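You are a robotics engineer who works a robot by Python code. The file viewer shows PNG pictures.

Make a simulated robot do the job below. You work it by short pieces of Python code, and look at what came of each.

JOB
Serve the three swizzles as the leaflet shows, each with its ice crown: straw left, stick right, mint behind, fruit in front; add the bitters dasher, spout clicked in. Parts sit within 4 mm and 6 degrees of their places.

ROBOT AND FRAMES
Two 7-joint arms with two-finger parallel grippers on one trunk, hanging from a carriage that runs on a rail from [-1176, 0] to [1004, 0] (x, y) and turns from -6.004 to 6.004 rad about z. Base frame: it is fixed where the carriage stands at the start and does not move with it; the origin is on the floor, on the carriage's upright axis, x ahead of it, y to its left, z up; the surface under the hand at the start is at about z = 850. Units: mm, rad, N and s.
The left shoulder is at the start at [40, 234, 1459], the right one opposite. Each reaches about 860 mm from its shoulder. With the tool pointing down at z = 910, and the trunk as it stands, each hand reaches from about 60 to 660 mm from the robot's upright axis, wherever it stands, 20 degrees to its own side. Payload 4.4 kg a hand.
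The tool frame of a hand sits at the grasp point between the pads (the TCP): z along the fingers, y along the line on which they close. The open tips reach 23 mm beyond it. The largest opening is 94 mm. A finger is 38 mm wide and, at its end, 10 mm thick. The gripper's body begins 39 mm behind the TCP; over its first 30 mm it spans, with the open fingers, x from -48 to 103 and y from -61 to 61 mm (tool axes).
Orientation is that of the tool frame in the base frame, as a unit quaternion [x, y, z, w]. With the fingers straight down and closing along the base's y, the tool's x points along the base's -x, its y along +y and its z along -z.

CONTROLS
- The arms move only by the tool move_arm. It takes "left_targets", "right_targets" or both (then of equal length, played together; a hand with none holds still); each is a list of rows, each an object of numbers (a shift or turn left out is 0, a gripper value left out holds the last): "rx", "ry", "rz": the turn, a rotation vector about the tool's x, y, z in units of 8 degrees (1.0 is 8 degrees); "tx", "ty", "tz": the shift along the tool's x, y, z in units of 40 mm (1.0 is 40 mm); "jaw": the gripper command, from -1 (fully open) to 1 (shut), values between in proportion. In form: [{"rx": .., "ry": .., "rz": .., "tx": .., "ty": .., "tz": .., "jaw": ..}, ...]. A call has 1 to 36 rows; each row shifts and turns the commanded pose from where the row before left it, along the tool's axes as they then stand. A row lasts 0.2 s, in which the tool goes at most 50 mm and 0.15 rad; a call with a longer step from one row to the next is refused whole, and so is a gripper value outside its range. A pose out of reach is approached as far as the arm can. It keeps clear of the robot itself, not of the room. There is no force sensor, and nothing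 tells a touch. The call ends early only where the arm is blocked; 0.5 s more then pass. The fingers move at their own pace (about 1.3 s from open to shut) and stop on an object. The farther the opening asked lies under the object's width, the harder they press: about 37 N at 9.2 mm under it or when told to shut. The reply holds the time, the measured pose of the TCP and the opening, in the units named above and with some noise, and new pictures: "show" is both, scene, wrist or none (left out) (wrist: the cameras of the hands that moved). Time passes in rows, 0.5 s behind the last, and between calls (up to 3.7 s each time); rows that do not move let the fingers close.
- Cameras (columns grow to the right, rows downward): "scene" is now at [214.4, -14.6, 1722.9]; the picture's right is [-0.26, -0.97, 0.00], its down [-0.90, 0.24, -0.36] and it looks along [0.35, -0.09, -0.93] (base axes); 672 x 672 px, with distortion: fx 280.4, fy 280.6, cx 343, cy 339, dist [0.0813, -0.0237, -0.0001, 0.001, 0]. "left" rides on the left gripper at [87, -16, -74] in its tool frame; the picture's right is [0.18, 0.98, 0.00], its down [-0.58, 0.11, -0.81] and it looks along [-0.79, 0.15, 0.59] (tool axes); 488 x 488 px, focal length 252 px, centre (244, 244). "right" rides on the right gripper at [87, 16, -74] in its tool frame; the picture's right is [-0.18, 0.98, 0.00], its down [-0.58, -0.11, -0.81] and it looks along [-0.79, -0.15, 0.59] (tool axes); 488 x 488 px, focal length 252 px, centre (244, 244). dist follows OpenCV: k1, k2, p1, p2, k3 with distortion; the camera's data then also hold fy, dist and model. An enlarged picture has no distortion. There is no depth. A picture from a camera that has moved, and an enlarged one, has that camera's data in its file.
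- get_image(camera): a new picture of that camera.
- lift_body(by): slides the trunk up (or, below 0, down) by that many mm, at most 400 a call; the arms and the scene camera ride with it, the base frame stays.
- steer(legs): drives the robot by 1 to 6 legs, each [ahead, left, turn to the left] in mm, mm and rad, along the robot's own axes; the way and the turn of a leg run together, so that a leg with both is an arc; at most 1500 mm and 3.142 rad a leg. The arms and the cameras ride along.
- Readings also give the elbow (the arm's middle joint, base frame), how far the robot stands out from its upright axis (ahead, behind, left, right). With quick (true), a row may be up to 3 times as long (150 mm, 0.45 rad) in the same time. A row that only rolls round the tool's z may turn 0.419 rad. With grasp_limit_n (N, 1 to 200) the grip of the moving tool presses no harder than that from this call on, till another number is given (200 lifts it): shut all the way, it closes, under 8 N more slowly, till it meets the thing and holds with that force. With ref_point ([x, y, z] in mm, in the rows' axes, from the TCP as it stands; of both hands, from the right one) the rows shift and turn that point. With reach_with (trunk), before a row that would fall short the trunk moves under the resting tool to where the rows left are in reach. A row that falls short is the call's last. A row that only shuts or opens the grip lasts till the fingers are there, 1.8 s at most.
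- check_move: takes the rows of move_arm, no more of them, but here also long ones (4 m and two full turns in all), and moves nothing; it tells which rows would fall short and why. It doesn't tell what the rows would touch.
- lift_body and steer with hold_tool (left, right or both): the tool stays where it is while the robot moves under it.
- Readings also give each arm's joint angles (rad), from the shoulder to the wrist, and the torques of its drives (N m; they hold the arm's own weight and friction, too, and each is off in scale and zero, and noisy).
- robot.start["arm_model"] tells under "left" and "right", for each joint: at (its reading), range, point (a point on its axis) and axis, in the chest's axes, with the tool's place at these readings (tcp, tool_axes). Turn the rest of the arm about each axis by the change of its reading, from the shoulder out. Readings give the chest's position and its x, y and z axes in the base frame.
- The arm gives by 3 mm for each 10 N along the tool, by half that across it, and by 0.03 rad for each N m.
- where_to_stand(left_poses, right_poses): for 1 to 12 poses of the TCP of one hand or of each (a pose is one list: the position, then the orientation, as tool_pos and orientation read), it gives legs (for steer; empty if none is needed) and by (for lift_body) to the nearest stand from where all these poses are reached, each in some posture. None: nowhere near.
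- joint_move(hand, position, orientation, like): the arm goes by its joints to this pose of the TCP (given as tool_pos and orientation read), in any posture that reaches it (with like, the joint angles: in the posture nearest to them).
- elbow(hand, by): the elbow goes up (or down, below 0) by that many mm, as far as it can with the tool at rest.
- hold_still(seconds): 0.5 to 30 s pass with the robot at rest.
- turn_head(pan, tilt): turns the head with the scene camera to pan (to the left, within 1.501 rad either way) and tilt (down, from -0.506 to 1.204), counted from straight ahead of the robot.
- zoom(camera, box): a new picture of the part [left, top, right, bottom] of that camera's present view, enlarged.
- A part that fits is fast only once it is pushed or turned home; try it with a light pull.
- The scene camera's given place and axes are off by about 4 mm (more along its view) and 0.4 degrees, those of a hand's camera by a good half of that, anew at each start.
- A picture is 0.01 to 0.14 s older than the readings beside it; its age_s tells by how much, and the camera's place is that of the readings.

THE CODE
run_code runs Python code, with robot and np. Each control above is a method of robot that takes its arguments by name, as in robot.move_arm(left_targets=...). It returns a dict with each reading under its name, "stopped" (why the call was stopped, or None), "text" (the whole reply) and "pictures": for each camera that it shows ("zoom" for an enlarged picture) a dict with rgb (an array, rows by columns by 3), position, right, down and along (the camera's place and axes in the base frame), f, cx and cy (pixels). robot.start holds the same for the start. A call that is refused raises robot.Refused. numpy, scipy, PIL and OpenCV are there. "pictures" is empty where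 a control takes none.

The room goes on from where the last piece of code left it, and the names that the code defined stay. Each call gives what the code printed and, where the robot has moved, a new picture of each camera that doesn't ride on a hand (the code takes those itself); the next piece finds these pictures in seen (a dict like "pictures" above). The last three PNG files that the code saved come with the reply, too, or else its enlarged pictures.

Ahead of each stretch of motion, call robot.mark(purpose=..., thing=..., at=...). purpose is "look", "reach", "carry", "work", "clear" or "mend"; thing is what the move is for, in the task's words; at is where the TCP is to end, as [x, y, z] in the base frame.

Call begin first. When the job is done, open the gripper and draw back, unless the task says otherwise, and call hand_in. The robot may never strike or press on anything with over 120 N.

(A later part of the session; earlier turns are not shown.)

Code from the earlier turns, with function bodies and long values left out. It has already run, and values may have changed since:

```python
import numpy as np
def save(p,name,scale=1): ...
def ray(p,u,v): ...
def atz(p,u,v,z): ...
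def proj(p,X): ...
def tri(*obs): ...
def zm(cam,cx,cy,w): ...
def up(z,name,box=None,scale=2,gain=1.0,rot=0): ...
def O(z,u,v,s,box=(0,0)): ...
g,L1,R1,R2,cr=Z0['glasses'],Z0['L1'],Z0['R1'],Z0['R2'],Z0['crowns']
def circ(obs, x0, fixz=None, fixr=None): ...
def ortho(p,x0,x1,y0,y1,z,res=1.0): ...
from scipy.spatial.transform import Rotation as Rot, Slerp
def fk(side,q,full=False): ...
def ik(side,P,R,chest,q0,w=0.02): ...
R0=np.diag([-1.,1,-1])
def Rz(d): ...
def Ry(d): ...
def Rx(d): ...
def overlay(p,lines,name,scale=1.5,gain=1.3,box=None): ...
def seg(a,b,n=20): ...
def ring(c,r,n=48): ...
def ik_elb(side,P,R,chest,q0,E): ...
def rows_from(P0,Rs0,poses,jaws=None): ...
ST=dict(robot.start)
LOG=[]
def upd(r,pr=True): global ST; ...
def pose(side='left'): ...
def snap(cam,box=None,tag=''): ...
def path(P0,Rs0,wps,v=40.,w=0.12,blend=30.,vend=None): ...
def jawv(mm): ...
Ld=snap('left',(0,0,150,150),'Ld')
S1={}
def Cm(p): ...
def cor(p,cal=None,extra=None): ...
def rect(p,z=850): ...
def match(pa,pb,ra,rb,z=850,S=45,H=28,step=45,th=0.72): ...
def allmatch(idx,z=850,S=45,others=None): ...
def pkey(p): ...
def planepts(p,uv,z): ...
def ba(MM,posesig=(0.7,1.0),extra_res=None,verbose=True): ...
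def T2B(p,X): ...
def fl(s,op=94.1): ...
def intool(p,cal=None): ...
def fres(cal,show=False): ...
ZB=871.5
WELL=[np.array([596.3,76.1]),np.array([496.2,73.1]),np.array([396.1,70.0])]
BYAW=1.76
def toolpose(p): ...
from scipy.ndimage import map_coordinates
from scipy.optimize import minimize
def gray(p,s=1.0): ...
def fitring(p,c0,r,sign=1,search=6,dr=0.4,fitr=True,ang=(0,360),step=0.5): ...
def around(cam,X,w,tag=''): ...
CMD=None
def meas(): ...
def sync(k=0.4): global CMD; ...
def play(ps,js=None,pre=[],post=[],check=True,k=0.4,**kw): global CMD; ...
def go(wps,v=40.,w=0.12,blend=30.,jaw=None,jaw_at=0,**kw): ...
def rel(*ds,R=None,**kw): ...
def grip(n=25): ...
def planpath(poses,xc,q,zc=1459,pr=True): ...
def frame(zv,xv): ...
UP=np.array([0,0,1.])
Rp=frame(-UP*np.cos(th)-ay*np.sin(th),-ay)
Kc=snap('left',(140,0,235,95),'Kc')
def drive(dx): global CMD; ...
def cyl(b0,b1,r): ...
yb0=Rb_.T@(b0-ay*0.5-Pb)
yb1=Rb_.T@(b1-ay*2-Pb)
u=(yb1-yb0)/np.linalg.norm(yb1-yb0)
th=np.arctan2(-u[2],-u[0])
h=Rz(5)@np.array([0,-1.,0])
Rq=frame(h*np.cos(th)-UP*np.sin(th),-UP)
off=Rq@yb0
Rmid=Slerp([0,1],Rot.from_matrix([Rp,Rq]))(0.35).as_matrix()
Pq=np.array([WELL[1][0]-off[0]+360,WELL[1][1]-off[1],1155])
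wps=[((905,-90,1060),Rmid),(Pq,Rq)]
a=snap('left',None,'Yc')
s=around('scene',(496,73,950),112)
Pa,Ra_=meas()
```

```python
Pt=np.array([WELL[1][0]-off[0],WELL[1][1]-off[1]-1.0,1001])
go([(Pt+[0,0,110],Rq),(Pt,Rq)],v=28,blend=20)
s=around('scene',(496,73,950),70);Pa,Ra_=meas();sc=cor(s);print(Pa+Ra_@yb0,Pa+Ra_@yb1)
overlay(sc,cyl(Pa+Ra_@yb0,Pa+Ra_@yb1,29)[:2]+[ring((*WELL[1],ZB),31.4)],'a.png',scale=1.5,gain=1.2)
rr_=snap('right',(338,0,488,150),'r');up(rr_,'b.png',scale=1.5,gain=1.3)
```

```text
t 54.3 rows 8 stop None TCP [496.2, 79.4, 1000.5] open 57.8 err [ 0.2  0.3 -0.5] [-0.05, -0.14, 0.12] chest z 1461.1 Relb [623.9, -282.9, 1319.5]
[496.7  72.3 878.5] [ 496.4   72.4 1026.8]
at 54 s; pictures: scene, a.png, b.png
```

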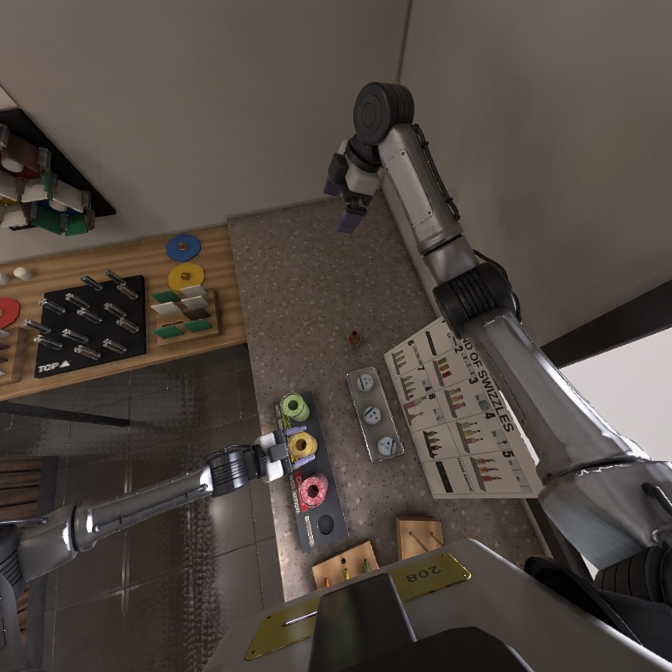

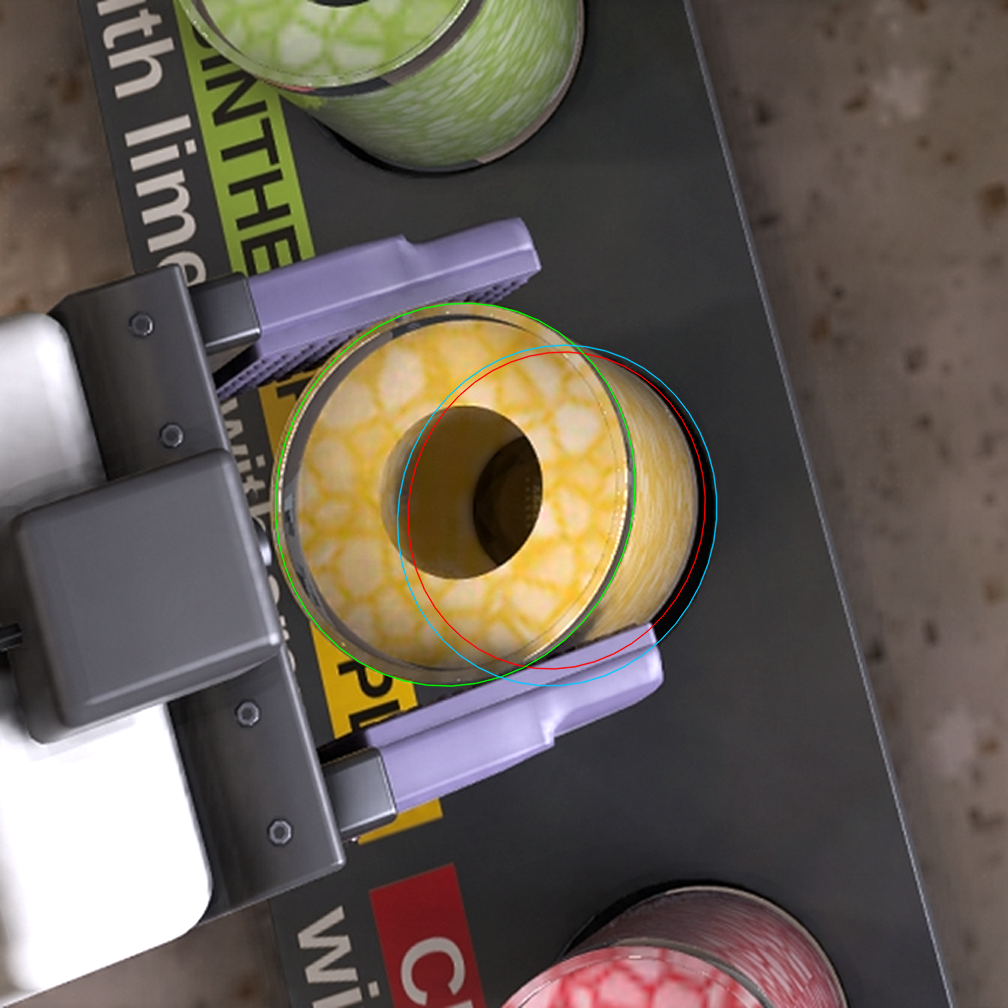

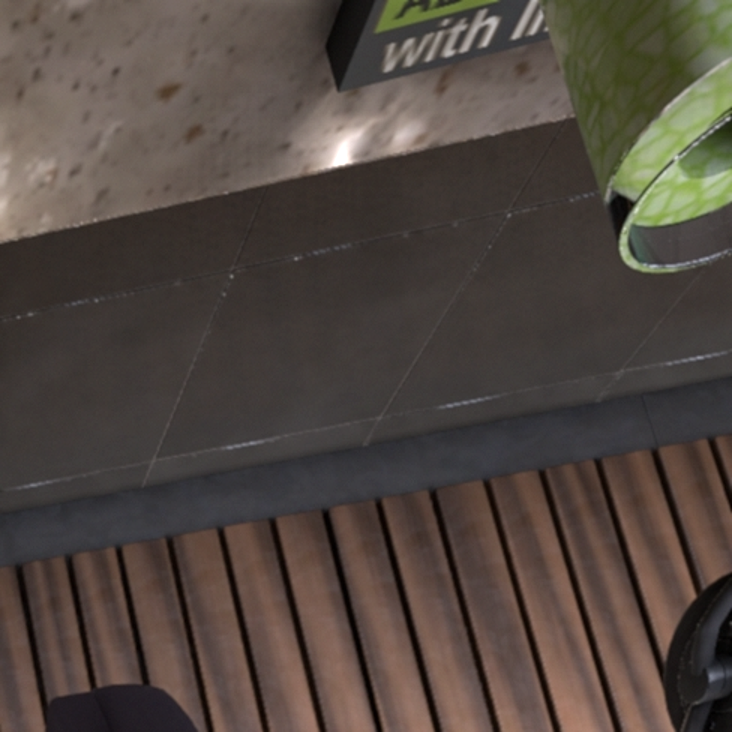

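```python
rel((-0.4,-0.2,-4),(-0.4,-0.2,-18.8),v=6,blend=2)
robot.mark(purpose='clear',thing='yellow swizzle glass',at=(CMD[0]-Rq[:,2]*60+[0,0,40]).tolist())
upd(robot.move_arm(left_targets=[{'jaw':jawv(78)}]))
s=around('scene',(496,73,950),112);sc=cor(s)
for w in WELL: print(fitring(sc,(*w,993),13.4,dr=.6,sign=0,search=4))
overlay(sc,[ring((*w,1008),29) for w in WELL]+[ring((*WELL[1],ZB),31.4)],'a.png',scale=1.4,gain=1.2)
# crowns
kc=cor(Kc);s1=cor(S1['cr']);c0=cor(cr)
hs={}
for n,a_,b_,c_ in [('c2 mint',(295,444),(534,542),(510,535)),('c2 A',(499,504),(486,520),(452,512)),('c2 B',(424,653),(516,491),(489,479))]:
    hs[n]=tri(O(kc,*a_,2),O(s1,*b_,1.5),O(c0,*c_,1.5));print(n,hs[n])
for n,a_,b_,c_ in [('c1 mint',(446,609),(478,184),(455,140)),('c1 A',(559,534),(442,215),(408,174)),('c1 B',(545,637),(429,177),(395,132))]:
    hs[n]=tri(O(cor(R1),*a_,2),O(s1,*b_,1.5),O(c0,*c_,1.5));print(n,hs[n])
for n,b_,c_ in [('c3 mint',(592,781),(571,796)),('c3 A',(643,771),(635,786)),('c3 B',(635,817),(622,835))]:
    hs[n]=tri(O(s1,*b_,1.5),O(c0,*c_,1.5));print(n,hs[n])
```

```text
t 55.7 rows 6 stop None TCP [494.9, 79.4, 983.1] open 57.8 err [-0.1  0.6  2. ] [-0.01, -0.0, -0.01] chest z 1461.2 Relb [623.9, -282.9, 1319.5]
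t 56.5 stopped None | L [496.3, 79.1, 981.9] [0.58, 0.631, -0.346, 0.382] open 77.9 | chest [237.2, -0.5, 1461.1] | Relb [623.9, -282.9, 1319.5] Lelb [439.9, 490.0, 1241.6]
(array([595.5,  76.1, 993. ]), 13.4, 0.97)
(array([497.2,  73.9, 993. ]), 13.52, 0.93)
(array([395.5,  69.2, 993. ]), 13.47, 0.99)
c2 mint (array([ 515.2, -135.1,  894.1]), [0.4, 0.4, 0.3])
c2 A (array([ 525.4, -122.9,  893.1]), [0.4, 0.5, 0.3])
c2 B (array([ 531.2, -134.3,  893.8]), [0.4, 0.3, 0.3])
c1 mint (array([ 626.3, -152. ,  894.9]), [0.4, 0.2, 0.5])
c1 A (array([ 619.9, -137.6,  894.7]), [0.3, 0.2, 0.3])
c1 B (array([ 632.8, -137.4,  894.7]), [0.4, 0.4, 0.6])
c3 mint (array([ 445.6, -130.5,  894.3]), [0.2, 0.2])
c3 A (array([ 444.1, -146.4,  893.6]), [0.3, 0.3])
c3 B (array([ 432.7, -139.7,  894.6]), [0.2, 0.2])
at 57 s; pictures: scene, a.png
```

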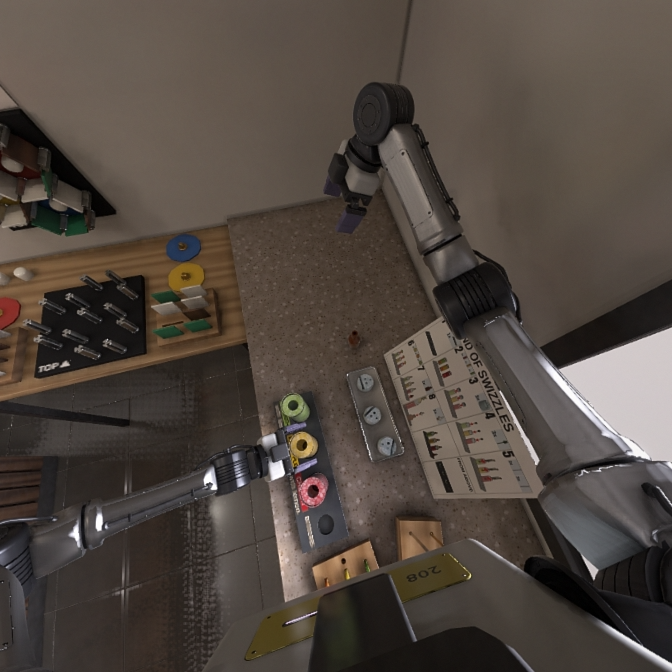

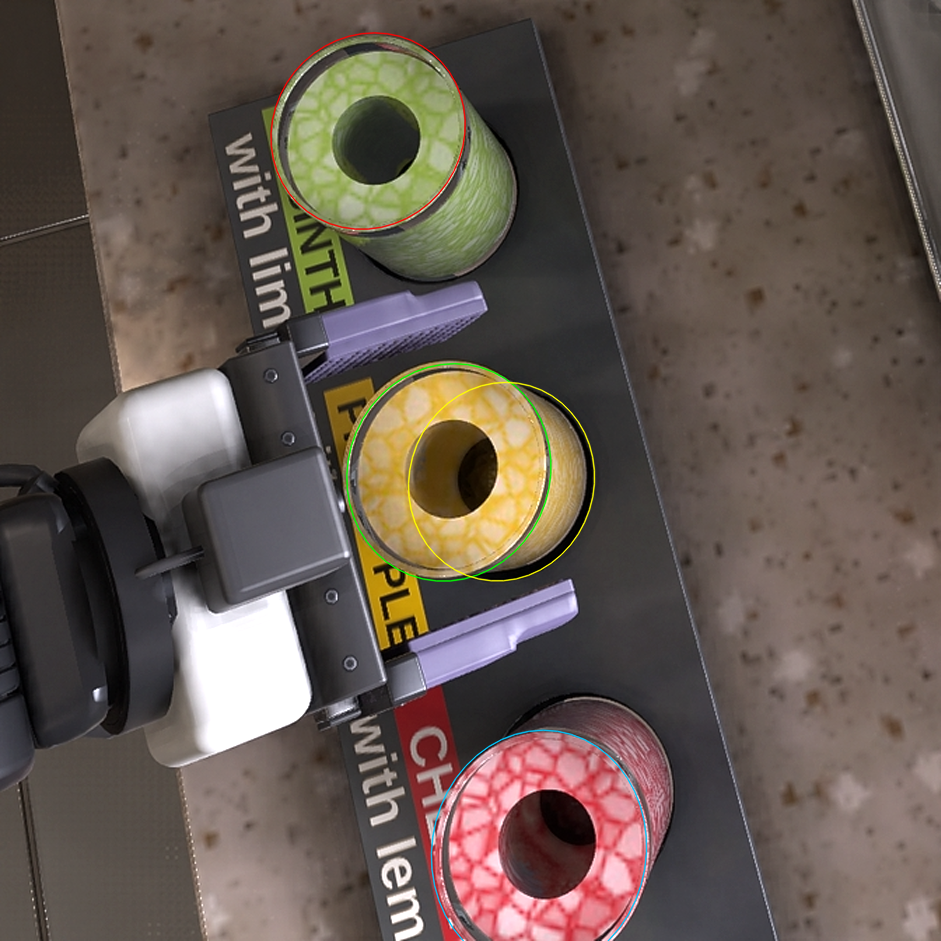

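```python
ZT=894.3
top=circ([O(kc,*q,2) for q in [(400,238),(250,308),(188,480),(230,670),(350,815),(455,866),(560,285),(680,425),(724,620),(660,815)]],[528,-128,ZT,22],fixz=ZT);print(top)
bot=circ([O(kc,*q,2) for q in [(475,62),(400,76),(570,80),(670,155),(740,250)]],[528,-128,853,26],fixz=852.5);print(bot)
for n,q in dict(a=(717,378),b=(761,462),c=(688,444),d=(457,866),e=(541,870),f=(724,568)).items(): print(n,atz(*O(kc,*q,2),ZT))
for n in ('c2 mint','c2 A','c2 B'):
    X=atz(*O(kc,*{'c2 mint':(295,444),'c2 A':(499,504),'c2 B':(424,653)}[n],2),ZT);print(n,fitring(kc,X,3.5 if 'mint' not in n else 3,search=.5,dr=.2))
cc=top[0][:2]
overlay(kc,[ring((*cc,ZT),top[0][3]),ring((*cc,852.5),25.5),ring((*cc,ZT-10),25.5),ring((*cc,ZT-14),25.5)],'a.png',scale=2,gain=1.3)
ldc=cor(Ld);c3c=(hs['c3 A'][0]+hs['c3 B'][0])[:2]/2
overlay(ldc,[ring((*cc,ZT),top[0][3]),ring((*cc,852.5),25.5),ring((*cc,ZT-10),25.5),ring((*c3c,ZT),top[0][3]),ring((*c3c,852.5),25.5),ring((*c3c,ZT-10),25.5)],'b.png',scale=2,gain=1.5)
```

```text
(array([ 527.8, -128.3,  894.3,   21.6]), 0.47)
(array([ 527.8, -128.2,  852.5,   24.1]), 0.13)
a [ 525.  -102.6  894.3]
b [ 531.  -102.1  894.3]
c [ 527.6 -106.8  894.3]
d [ 545.2 -141.   894.3]
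e [ 548.5 -134.4  894.3]
f [ 535.9 -108.4  894.3]
c2 mint (array([ 514.8, -135.1,  894.3]), 2.92, 0.99)
c2 A (array([ 524.7, -122.6,  894.3]), 3.74, 0.84)
c2 B (array([ 530.7, -134.2,  894.3]), 3.74, 0.99)
at 57 s; pictures: a.png, b.png
```

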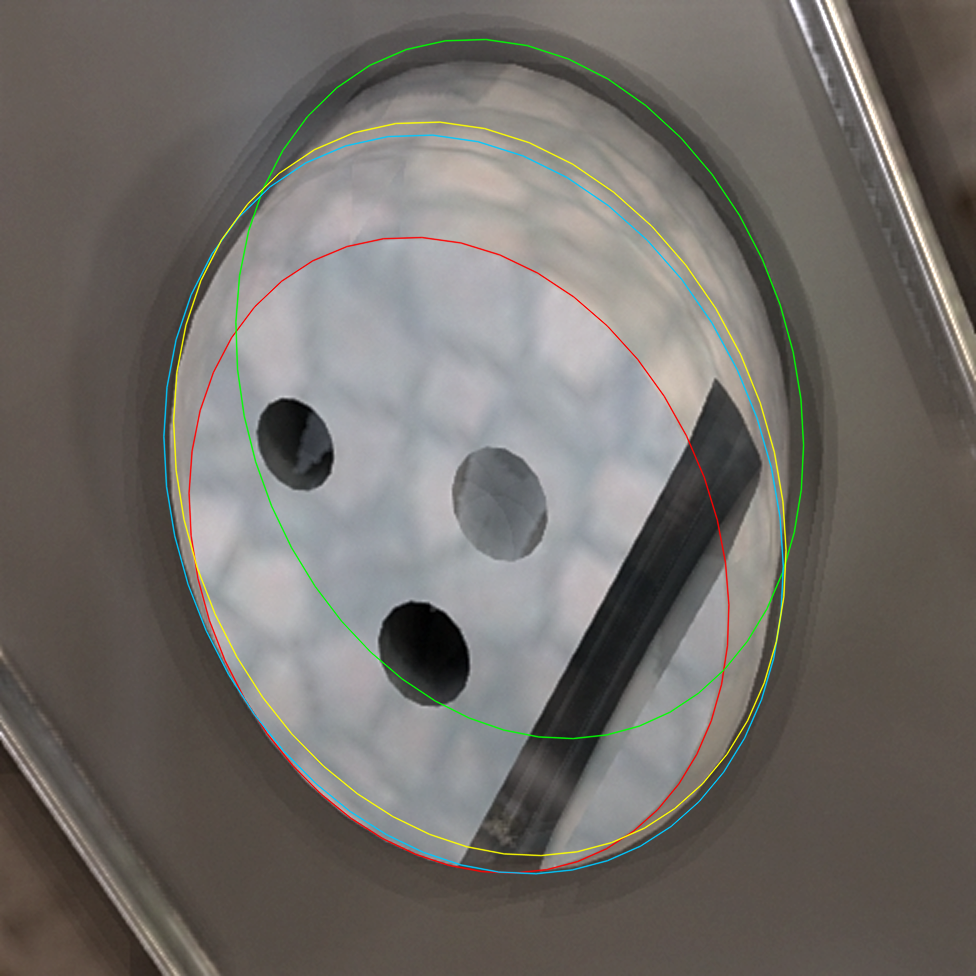

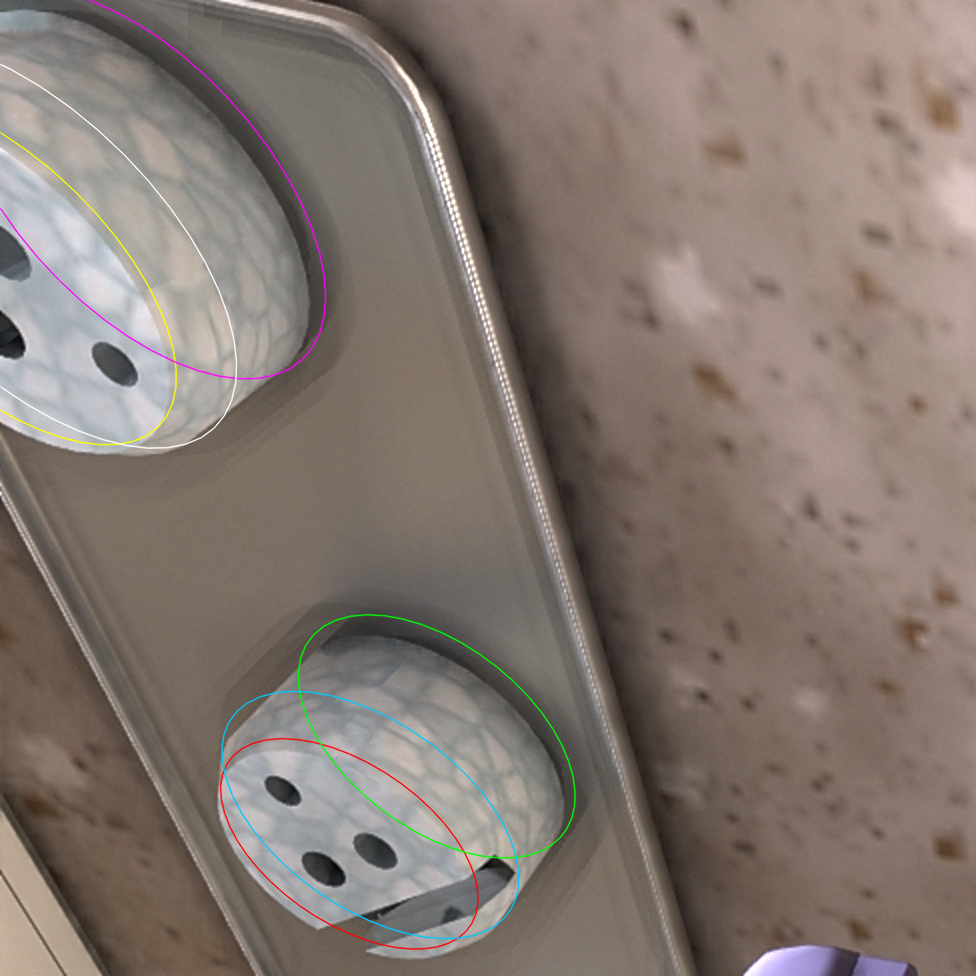

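```python
CR=[dict(c=np.array([626.35,-137.5]),f=89.8),dict(c=np.array([527.8,-128.4]),f=27.3),dict(c=np.array([438.4,-143.05]),f=-119.8)]
def cmodel(c,f,z):
    e=np.array([np.cos(np.radians(f)),np.sin(np.radians(f)),0]);l=np.array([e[1],-e[0],0]);C=np.array([c[0],c[1],z])
    return dict(straw=C+6.5*l,stick=C-6.5*l,mint=C-14.55*e,slot=C+14.3*e,e=e,l=l,c=C)
def fitcrown(p,c,f,z,search=3,fs=6,fitz=False):
    G=gray(p);t=np.linspace(0,2*np.pi,24,endpoint=False);U=np.stack([np.cos(t),np.sin(t),0*t],1)
    def sc(x,dr=.3):
        m=cmodel(x[:2],x[2],x[3] if fitz else z);A=np.vstack([m[k]+U*(r+dr) for k,r in (('straw',3.74),('stick',3.74),('mint',2.92))]);B=np.vstack([m[k]+U*(r-dr) for k,r in (('straw',3.74),('stick',3.74),('mint',2.92))])
        d=map_coordinates(G,proj(p,A).T[::-1],order=1,mode='nearest')-map_coordinates(G,proj(p,B).T[::-1],order=1,mode='nearest')
        return -np.mean(np.tanh(d/0.3))
    best=min((sc([c[0]+i,c[1]+j,f+k,z],.8),i,j,k) for i in np.arange(-search,search+.01,.75) for j in np.arange(-search,search+.01,.75) for k in np.arange(-fs,fs+.1,3))
    x0=np.array([c[0]+best[1],c[1]+best[2],f+best[3],z])
    for dr in (.6,.25):
        s=minimize(sc,x0,args=(dr,),method='Nelder-Mead',options=dict(initial_simplex=np.vstack([x0,x0+np.diag([.3,.3,1.5,.5])]),xatol=.01));x0=s.x
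    return s.x[:2],round(float(s.x[2]),2),round(-float(s.fun),2),round(float(s.x[3]),1) if fitz else z
def crownlines(c,f,z):
    m=cmodel(c,f,z);return [ring(m['straw'],3.74),ring(m['stick'],3.74),ring(m['mint'],2.92),ring(m['c'],21.6),seg(m['slot']-3.25*m['e']-20*m['l'],m['slot']-3.25*m['e']+20*m['l']),seg(m['slot']+3.25*m['e']-14*m['l'],m['slot']+3.25*m['e']+14*m['l'])]
P,R=CMD
robot.mark(purpose='reach',thing='ice crown',at=[*CR[0]['c'],895])
Rm=Slerp([0,1],Rot.from_matrix([R,R0]))(0.45).as_matrix()
wps=[(P-R[:,2]*35+[0,0,60],R),((540,40,1110),Rm),((*CR[0]['c'],1050),R0),((*CR[0]['c'],938),R0)]
go(wps,v=38,w=0.125,blend=35,jaw=74,jaw_at=8)
print(ST['left_joint angles'],ST['left_elbow'])
a=around('left',(*CR[0]['c'],ZT),130);ac=cor(a);f=fitcrown(ac,CR[0]['c'],CR[0]['f'],ZT);print(f,toolpose(a)[0],CMD[0])
overlay(ac,crownlines(f[0],f[1],ZT),'a.png',scale=1.8,gain=1.2)
```

```text
t 61.3 rows 22 stop None TCP [627.3, -137.2, 936.8] open 73.7 err [ 0.8  0.8 -1.4] [0.2, -0.29, 0.13] chest z 1461.1 Relb [623.9, -282.9, 1319.5]
[0.599, -0.138, -1.295, 1.127, 0.536, -1.459, 1.187] [490.4, 153.7, 1160.1]
(array([ 626.1, -136.9]), 90.26, 0.67, 894.3) [ 627.  -136.3  936.3] [ 626.7 -137.2  937.4]
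at 61 s; pictures: scene, a.png
```

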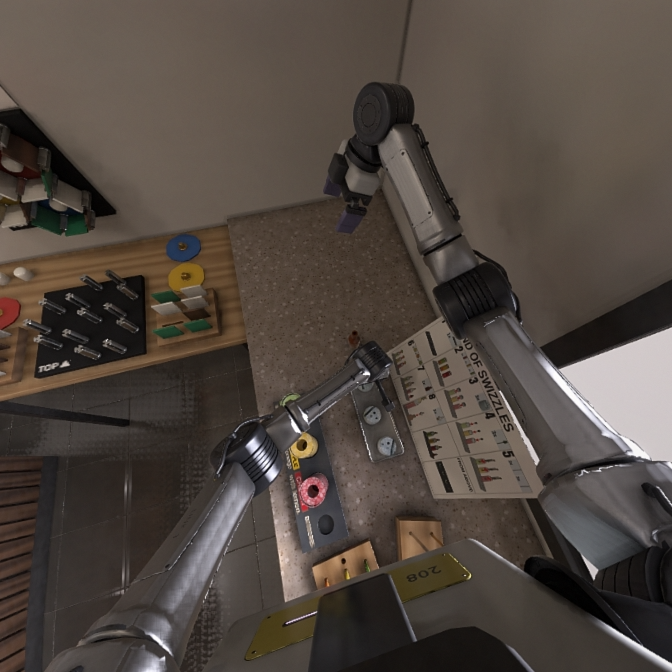

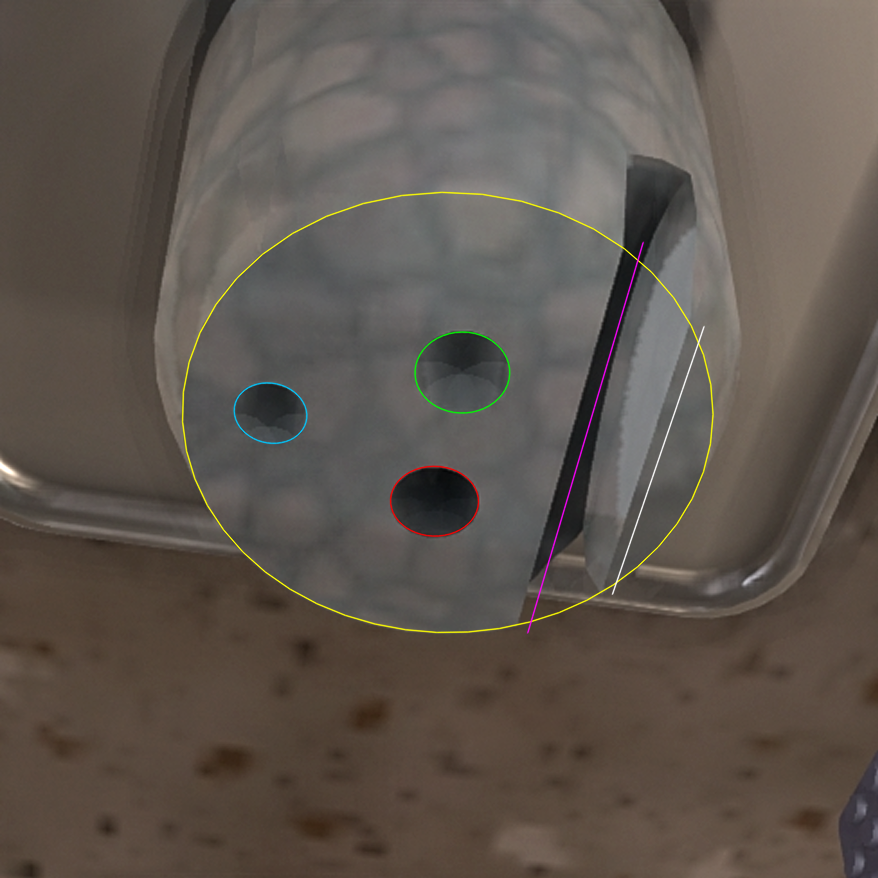

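```python
def cmodel(c,f,z):
    e=np.array([np.cos(np.radians(f)),np.sin(np.radians(f)),0]);l=np.array([e[1],-e[0],0]);C=np.array([c[0],c[1],z])
    return dict(straw=C+6.5*l,stick=C-6.5*l,mint=C-14.55*e,slot=C+13.5*e,e=e,l=l,c=C)
GL=[np.array([595.5,76.1]),np.array([497.2,73.9]),np.array([395.5,69.2])]
def crown_pick(a,f,R):
    Pa,_=toolpose(a);d=np.array([*f[0],ZT+1])-Pa
    robot.mark(purpose='reach',thing='ice crown',at=(CMD[0]+d).tolist())
    go([(CMD[0]+d,R)],v=18);grip(20)
    b=around('left',CMD[0],150);Pb,Rb_=toolpose(b)
    fb=fitcrown(cor(b),Pb[:2],f[1],Pb[2]-1,search=2.3,fs=3,fitz=True);print('in hand',fb,Pb)
    return b,fb,Rb_.T@(np.array([*fb[0],fb[3]])-Pb),Rb_.T@cmodel(fb[0],fb[1],0)['e']
def crown_carry(i,ct,et,via=[]):
    P,R=CMD;e=R@et;turn=(90+BYAW-np.degrees(np.arctan2(e[1],e[0]))+180)%360-180
    Rn=Rz(turn)@R;Pt=np.array([*GL[i],1008+42+6])-Rn@ct;print('turn',turn)
    robot.mark(purpose='carry',thing='ice crown',at=(Pt-[0,0,21]).tolist())
    go([(P+[0,0,40],R),(np.array([P[0]*.8+Pt[0]*.2,P[1]+40,1090]),Rz(turn*.5)@R),(Pt+[0,0,34],Rn),(Pt,Rn)],v=38,w=0.125,blend=40)
    a=around('left',CMD[0]-[0,0,30],190);return a
b,fb,ct,et=crown_pick(a,f,R0);print(ct,et*100)
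a=crown_carry(0,ct,et);ac=cor(a);Pa,Ra_=toolpose(a);cn=Pa+Ra_@ct
overlay(ac,[ring((*GL[0],1008),29),ring(cn-[0,0,42],24),ring(cn,21.6)],'a.png',scale=2,gain=1.2)
```

```text
t 62.5 rows 5 stop None TCP [627.1, -136.9, 895.8] open 73.7 err [ 1.9  0.2 -1. ] [0.21, -0.3, 0.13] chest z 1461.1 Relb [623.9, -282.9, 1319.5]
grip: opening 48.0
in hand (array([ 628.1, -137.6]), 88.56, 0.42, 894.2) [ 628.4 -138.   895.1]
[0.3 0.4 0.9] [ -2.6 100.    0.1]
turn 3.2248298375042737
t 67.3 rows 13 stop None TCP [596.0, 76.3, 1056.0] open 48.0 err [ 0.5  0.4 -0.8] [-0.02, -0.05, 0.04] chest z 1461.4 Relb [623.9, -282.9, 1319.5]
at 67 s; pictures: scene, a.png
```

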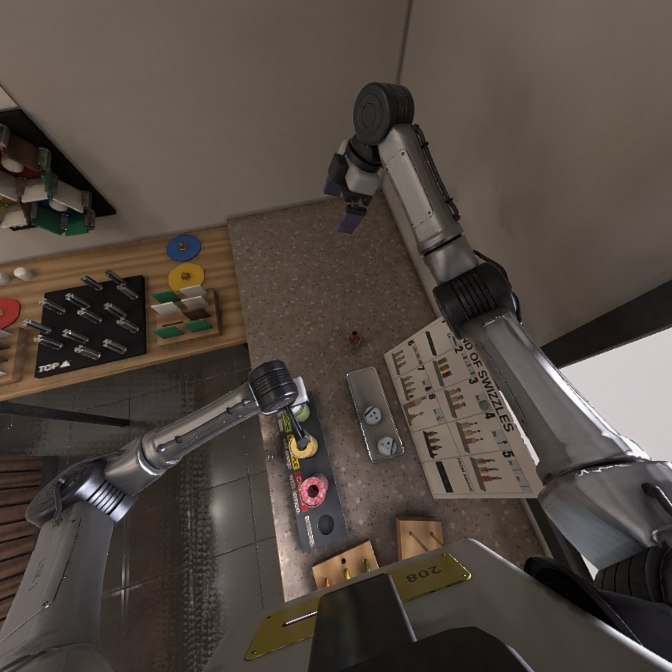

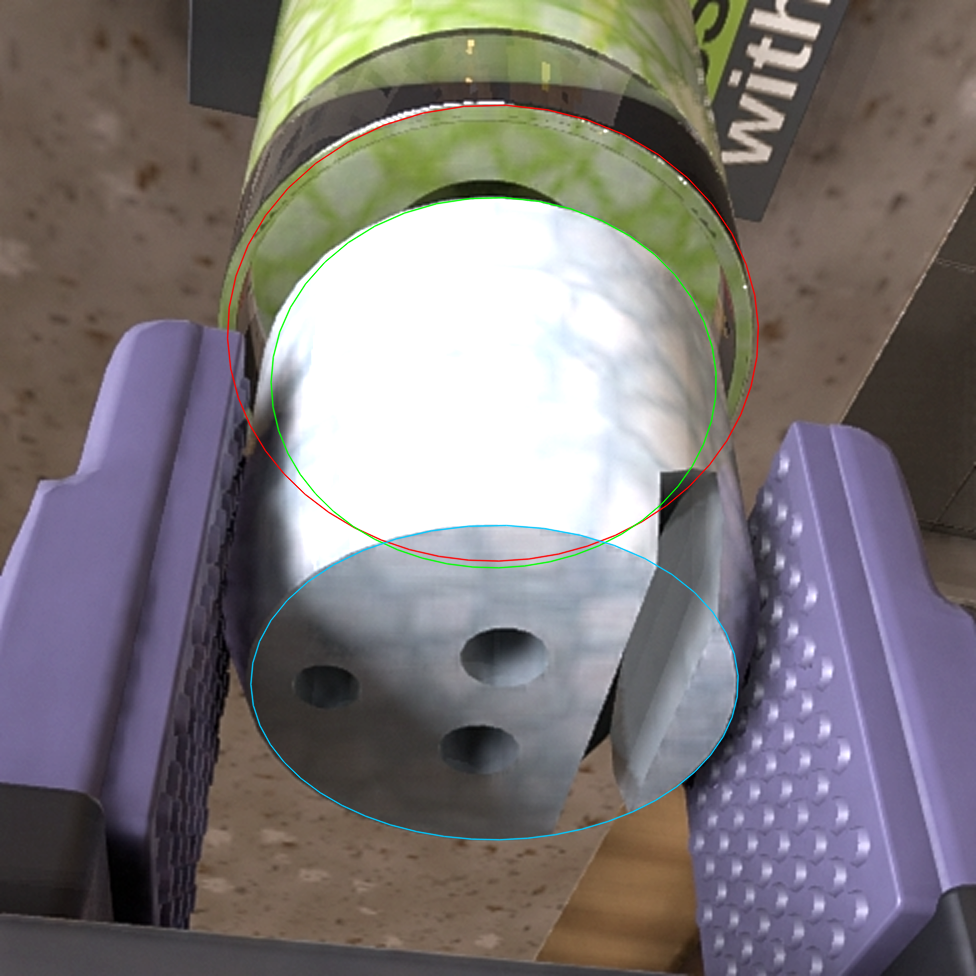

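```python
rim=circ([O(ac,*q,2) for q in [(485,102),(340,140),(245,235),(219,320),(640,140),(735,245),(754,340)]],[595,76,1008,29],fixz=1008,fixr=29);print(rim,cn)
A=atz(*O(ac,660,567,2),cn[2]);B=atz(*O(ac,553,833,2),cn[2]);print('slot dir',np.degrees(np.arctan2(*(B-A)[1::-1])))
d=rim[0][:2]-cn[:2];dz=993+42-cn[2]-0.3;print(d,dz)
rel((d[0],d[1],-3),(d[0],d[1],dz),v=6,blend=2)
a2=snap('left',(150,110,340,300),'cr1down');up(a2,'a.png',scale=1.6)
```

```text
(array([ 595.3,   75.5, 1008. ,   29. ]), 0.28) [ 596.4   76.4 1055.4]
slot dir 3.2560715574249572
[-1.1 -0.9] -20.679773431237482
t 68.6 rows 6 stop None TCP [595.6, 73.9, 1037.4] open 48.0 err [ 0.1 -1.   1.1] [0.01, -0.01, 0.02] chest z 1461.4 Relb [623.9, -282.9, 1319.5]
at 69 s; pictures: scene, a.png
```

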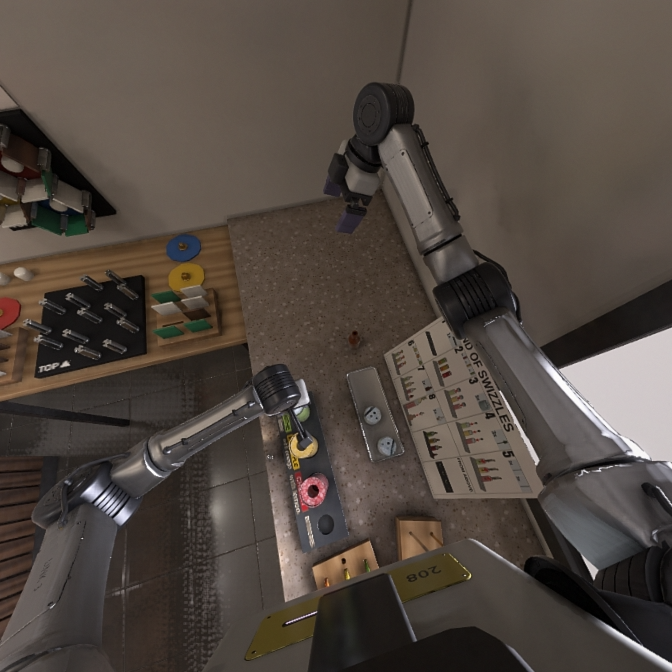

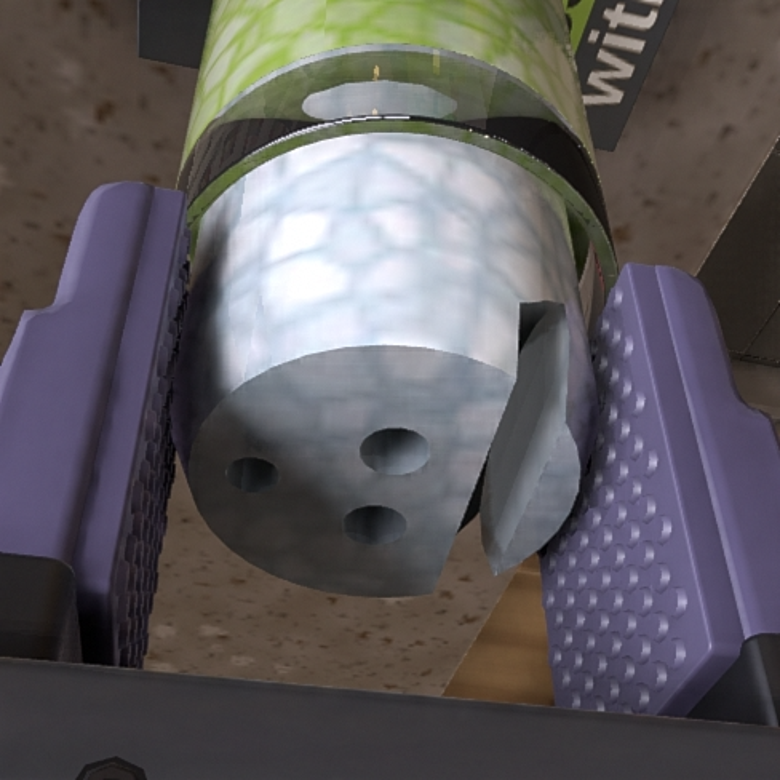

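```python
P,R=CMD
play([(P,Rz(-1.3)@R)])
robot.mark(purpose='clear',thing='ice crown',at=(P+[0,0,45]).tolist())
upd(robot.move_arm(left_targets=[{'jaw':jawv(70)}]),False)
def crown_reach(i,psi,via=None):
    P,R=CMD;Rn=Rz(psi)@R0;c=CR[i]['c']
    robot.mark(purpose='reach',thing='ice crown',at=[*c,895])
    Rm=Slerp([0,1],Rot.from_matrix([R,Rn]))(0.8).as_matrix()
    go([(P+[0,0,55],R),((c[0],c[1]+20,1060),Rm),((*c,975),Rn),((*c,938),Rn)],v=38,w=0.125,blend=30)
    print(ST['left_joint angles'],ST['left_elbow'])
    a=around('left',(*c,ZT),130);ac=cor(a);f=fitcrown(ac,c,CR[i]['f'],ZT);print(f,toolpose(a)[0],CMD[0])
    overlay(ac,crownlines(f[0],f[1],ZT),'a.png',scale=1.8,gain=1.2);return a,f,Rn
a,f,Rn=crown_reach(1,-62.7)
```

```text
t 68.9 rows 1 stop None TCP [595.7, 73.7, 1037.4] open 48.0 err [ 0.5 -0.2  0.6] [0.06, -0.09, 0.38] chest z 1461.5 Relb [623.9, -282.9, 1319.5]
t 73.1 rows 14 stop None TCP [528.6, -128.2, 937.6] open 69.8 err [-0.1  1.   0. ] [0.02, 0.08, -0.1] chest z 1461.3 Relb [623.9, -282.9, 1319.5]
[0.735, -0.037, -1.73, 1.438, 0.747, -1.393, 0.527] [524.7, 190.5, 1180.2]
(array([ 527.8, -128.5]), 27.45, 0.89, 894.3) [ 526.8 -126.5  938.4] [ 527.8 -128.   938. ]
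at 73 s; pictures: scene, a.png
```

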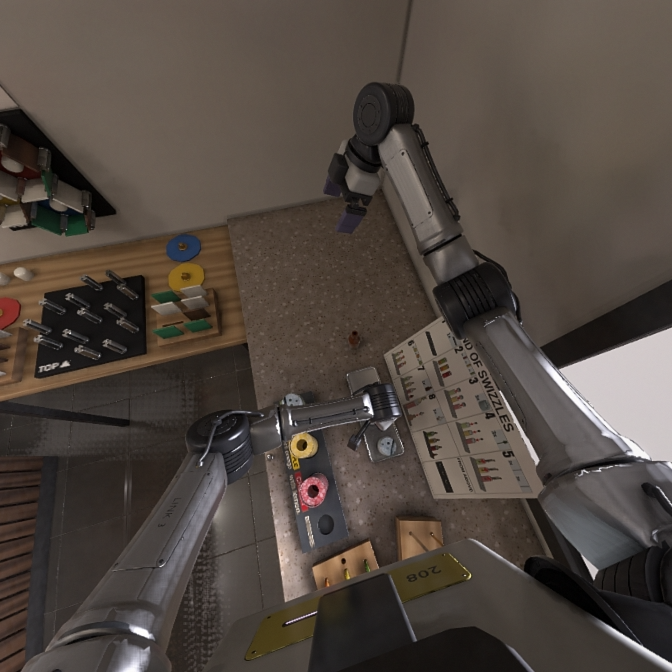

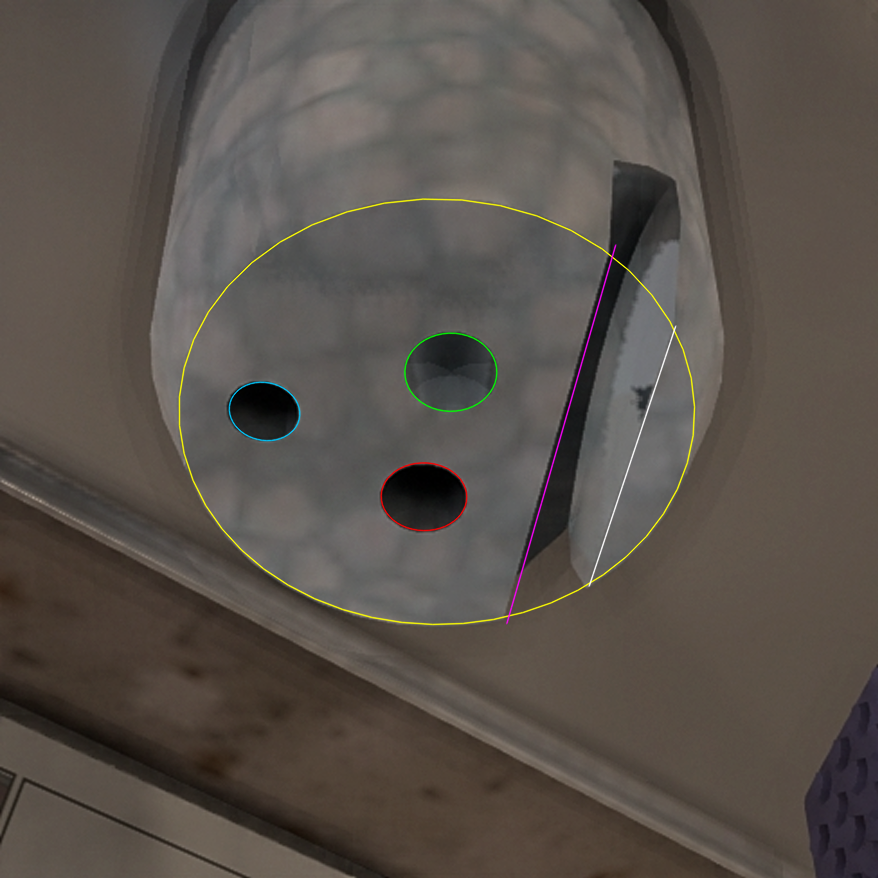

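```python
b,fb,ct,et=crown_pick(a,f,Rn);et=toolpose(b)[1].T@cmodel(f[0],f[1],0)['e'];print(ct,et*100)
a=crown_carry(1,ct,et);ac=cor(a);Pa,Ra_=toolpose(a);cn=Pa+Ra_@ct
overlay(ac,[ring((*GL[1],1008),29),ring(cn-[0,0,42],24)]+crownlines(cn,90+BYAW,cn[2])[3:],'a.png',scale=2,gain=1.0)
```

```text
t 74.5 rows 5 stop None TCP [528.0, -131.1, 894.0] open 69.8 err [-1.3 -0.6 -0.7] [-0.06, 0.1, -0.06] chest z 1461.3 Relb [623.9, -282.9, 1319.5]
grip: opening 48.2
in hand (array([ 527. , -127.1]), 27.25, 0.75, 895.5) [ 527.7 -128.4  894.6]
[ 1.5 -0.  -0.9] [  0.5 100.   -0.2]
turn 64.19742773443957
t 79.4 rows 14 stop None TCP [499.0, 76.3, 1054.9] open 48.2 err [ 1.1  1.6 -0.4] [-0.25, -0.17, 0.03] chest z 1461.5 Relb [623.9, -282.9, 1319.5]
at 79 s; pictures: scene, a.png
```

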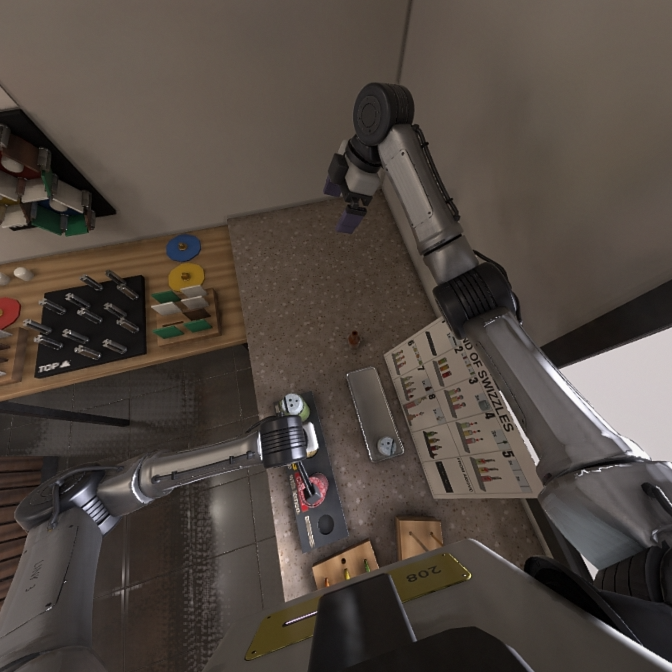

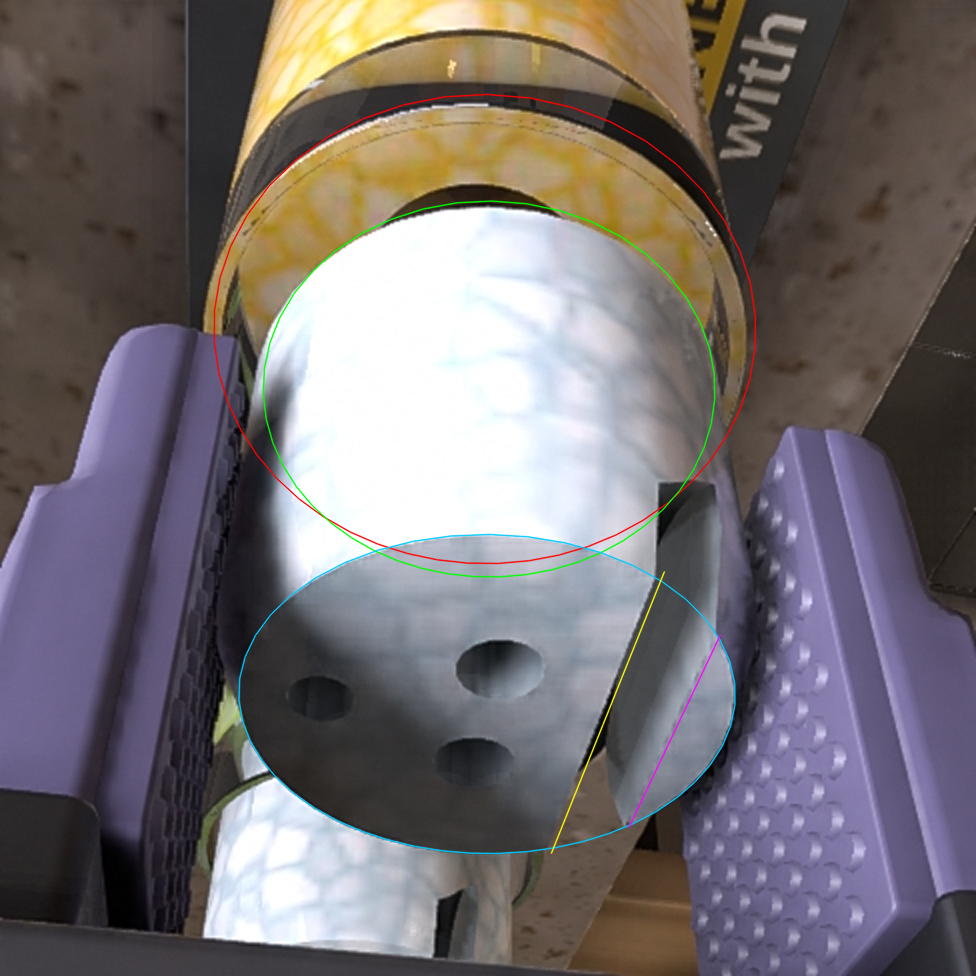

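```python
rim=circ([O(ac,*q,2) for q in [(478,103),(330,142),(232,235),(203,325),(630,140),(725,240),(747,340)]],[497,74,1008,29],fixz=1008,fixr=29)
zb=cn[2]-42-0.5
cb=circ([O(ac,*q,2) for q in [(485,206),(380,228),(300,282),(600,230),(680,298)]],[497,74,zb,24],fixz=zb,fixr=24);print(rim,cb,cn)
d=rim[0][:2]-cb[0][:2];dz=993-zb-0.5;print(d,dz)
rel((d[0],d[1],-3),(d[0],d[1],dz),v=6,blend=2)
robot.mark(purpose='clear',thing='ice crown',at=(CMD[0]+[0,0,45]).tolist())
upd(robot.move_arm(left_targets=[{'jaw':jawv(70)}]),False)
a,f,Rn=crown_reach(2,0)
```

```text
(array([ 498. ,   73.3, 1008. ,   29. ]), 0.45) (array([ 499.8,   74.6, 1012.9,   24. ]), 0.21) [ 499.1   74.8 1055.4]
[-1.8 -1.3] -20.442432602937743
t 80.6 rows 6 stop None TCP [498.6, 73.9, 1036.1] open 48.2 err [0.8 0.1 1.2] [0.04, -0.08, -0.02] chest z 1461.6 Relb [623.9, -282.9, 1319.5]
t 84.4 rows 12 stop None TCP [438.3, -144.1, 936.2] open 69.7 err [ 0.1 -0.1 -1.3] [-0.12, 0.25, -0.05] chest z 1461.5 Relb [623.9, -282.9, 1319.5]
[0.565, -0.063, -1.73, 1.541, 0.572, -1.511, 1.723] [471.8, 181.3, 1145.1]
(array([ 439.4, -142.7]), -119.87, 0.77, 894.3) [ 438.8 -142.2  937.2] [ 438.5 -143.1  937.5]
at 84 s; pictures: scene, a.png
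```

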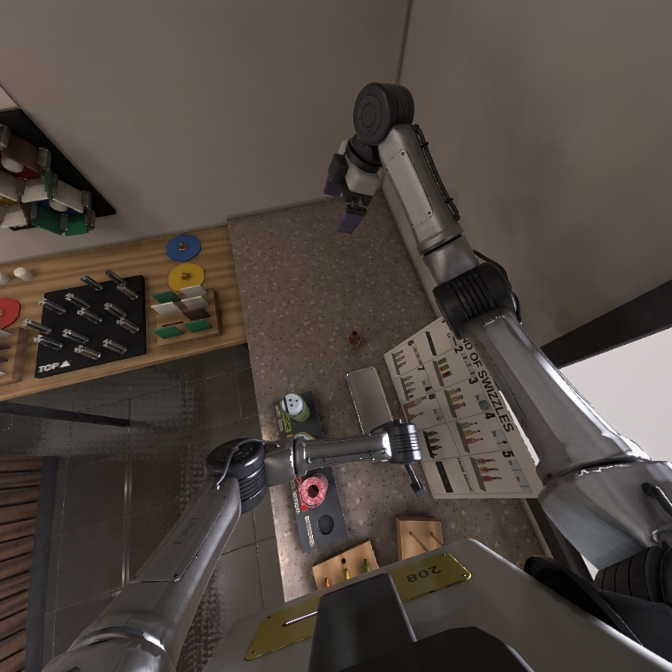

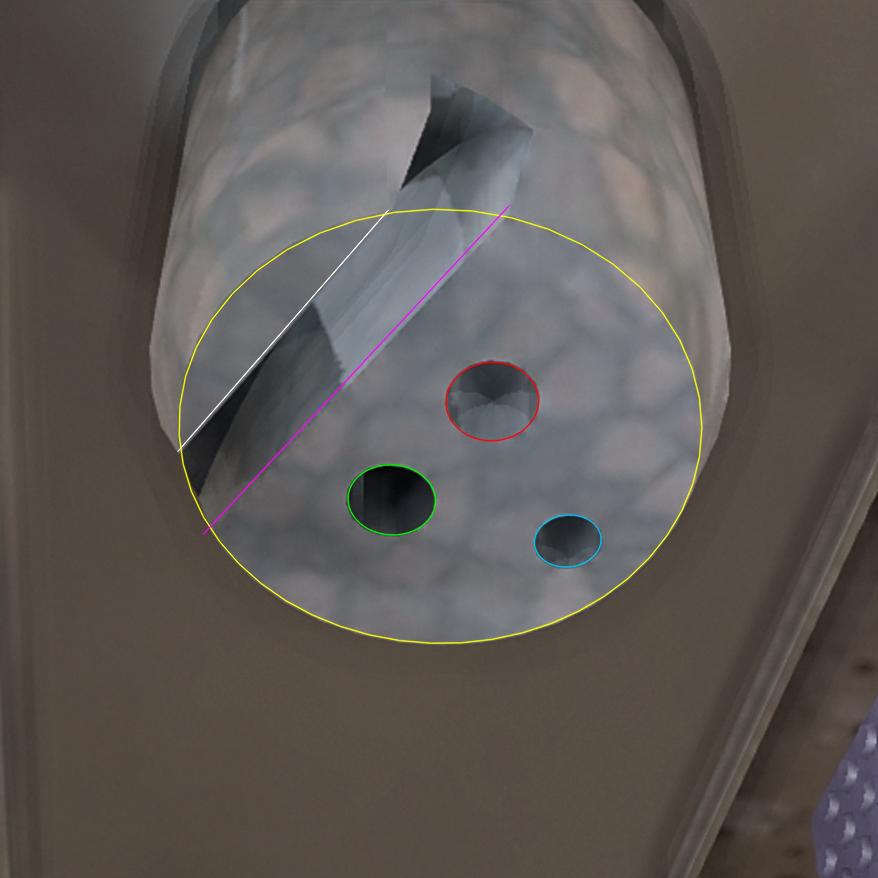

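```python
for s_ in LOG[-16:]: print(s_['clock'],s_['left_tool_pos'],s_['left_elbow'])
q=np.array(ST['left_joint angles']);ch=np.array(ST['chest position'])
q2=ik('left',CMD[0]-[0,0,42],CMD[1],ch,q,w=.1)[0];pts=np.array(fk('left',q2,True)[2])+ch;print(pts)
line=np.vstack([seg(pts[3],pts[4]),seg(pts[4],pts[5])])
for g_ in GL: print(min(np.hypot(max(0,np.linalg.norm(p_[:2]-g_)-25),p_[2]-1035) for p_ in line))
```

```text
55.7 [494.9, 79.4, 983.1] [439.1, 491.9, 1241.6]
56.5 [496.3, 79.1, 981.9] [439.9, 490.0, 1241.6]
61.3 [627.3, -137.2, 936.8] [490.4, 153.7, 1160.1]
62.5 [627.1, -136.9, 895.8] [482.6, 135.0, 1161.7]
64.3 [627.3, -136.7, 895.9] [483.1, 138.7, 1160.2]
67.3 [596.0, 76.3, 1056.0] [502.7, 386.4, 1198.6]
68.6 [595.6, 73.9, 1037.4] [493.9, 387.0, 1192.7]
68.9 [595.7, 73.7, 1037.4] [494.7, 386.4, 1197.2]
69.9 [593.9, 74.7, 1035.3] [494.7, 386.4, 1197.2]
73.1 [528.6, -128.2, 937.6] [524.7, 190.5, 1180.2]
74.5 [528.0, -131.1, 894.0] [504.2, 177.8, 1173.7]
76.2 [528.6, -127.7, 894.3] [505.0, 175.9, 1167.9]
79.4 [499.0, 76.3, 1054.9] [492.1, 402.8, 1204.8]
80.6 [498.6, 73.9, 1036.1] [487.0, 401.5, 1198.6]
81.6 [497.6, 73.9, 1032.7] [487.0, 401.5, 1198.6]
84.4 [438.3, -144.1, 936.2] [471.8, 181.3, 1145.1]
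[[ 277.1  160.9 1461.5]
 [ 277.1  233.8 1461.5]
 [ 333.6  224.9 1364.8]
 [ 459.2  173.3 1138.4]
 [ 463.9   73.9 1094.5]
 [ 438.7 -142.9 1057.5]
 [ 438.6 -143.  1002.5]]
122.07743799002635
58.340023101316284
70.46751682576728
at 84 s; pictures: none, as the robot has not moved
```

```python
robot.mark(purpose='reach',thing='ice crown',at=CMD[0].tolist())
upd(robot.elbow(hand='left',by=50));sync(.5)
a=around('left',(*CR[2]['c'],ZT),130);f=fitcrown(cor(a),CR[2]['c'],CR[2]['f'],ZT);print(f)
b,fb,ct,et=crown_pick(a,f,Rn);et=toolpose(b)[1].T@cmodel(f[0],f[1],0)['e'];print(ct,et*100,ST['left_elbow'])
P,R=CMD;e=R@et;turn=(90+BYAW-np.degrees(np.arctan2(e[1],e[0]))+180)%360-180
Rn=Rz(turn)@R;Pt=np.array([*GL[2],1008+42+6])-Rn@ct;print('turn',turn)
robot.mark(purpose='carry',thing='ice crown',at=(Pt-[0,0,21]).tolist())
go([(P+[0,0,40],R),((425,-90,1100),Rz(turn*.5)@R),(Pt+[0,0,40],Rn),(Pt,Rn)],v=38,w=0.125,blend=40)
a=around('left',CMD[0]-[0,0,30],190);ac=cor(a);Pa,Ra_=toolpose(a);cn=Pa+Ra_@ct
overlay(ac,[ring((*GL[2],1008),29),ring(cn-[0,0,42],24)]+crownlines(cn,90+BYAW,cn[2])[3:],'a.png',scale=2,gain=1.0)
```

```text
t 85.4 stopped None | L [438.1, -144.1, 936.2] [0.0, 1.0, 0.0, 0.0] open 69.7 | chest [237.1, -0.4, 1461.3] | Relb [623.9, -282.9, 1319.5] Lelb [515.0, 166.8, 1177.0]
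(array([ 438.4, -143.9]), -119.99, 0.78, 894.3)
t 86.7 rows 5 stop None TCP [437.3, -143.0, 897.0] open 69.7 err [-1.1  0.3  0.7] [-0.12, 0.13, -0.01] chest z 1461.3 Relb [623.9, -282.9, 1319.5]
grip: opening 47.8
in hand (array([ 438.3, -143.8]), -119.79, 0.56, 895.0) [ 437.3 -143.8  896. ]
[-1. -0.  1.] [ 49.9 -86.6   0.5] [497.1, 160.0, 1163.4]
turn -148.27688288570386
t 93.6 rows 25 stop None TCP [396.4, 70.0, 1057.8] open 47.9 err [-0.5  0.9  0.8] [0.13, -0.01, -0.05] chest z 1460.7 Relb [622.5, -283.9, 1318.2]
at 94 s; pictures: scene, a.png
```

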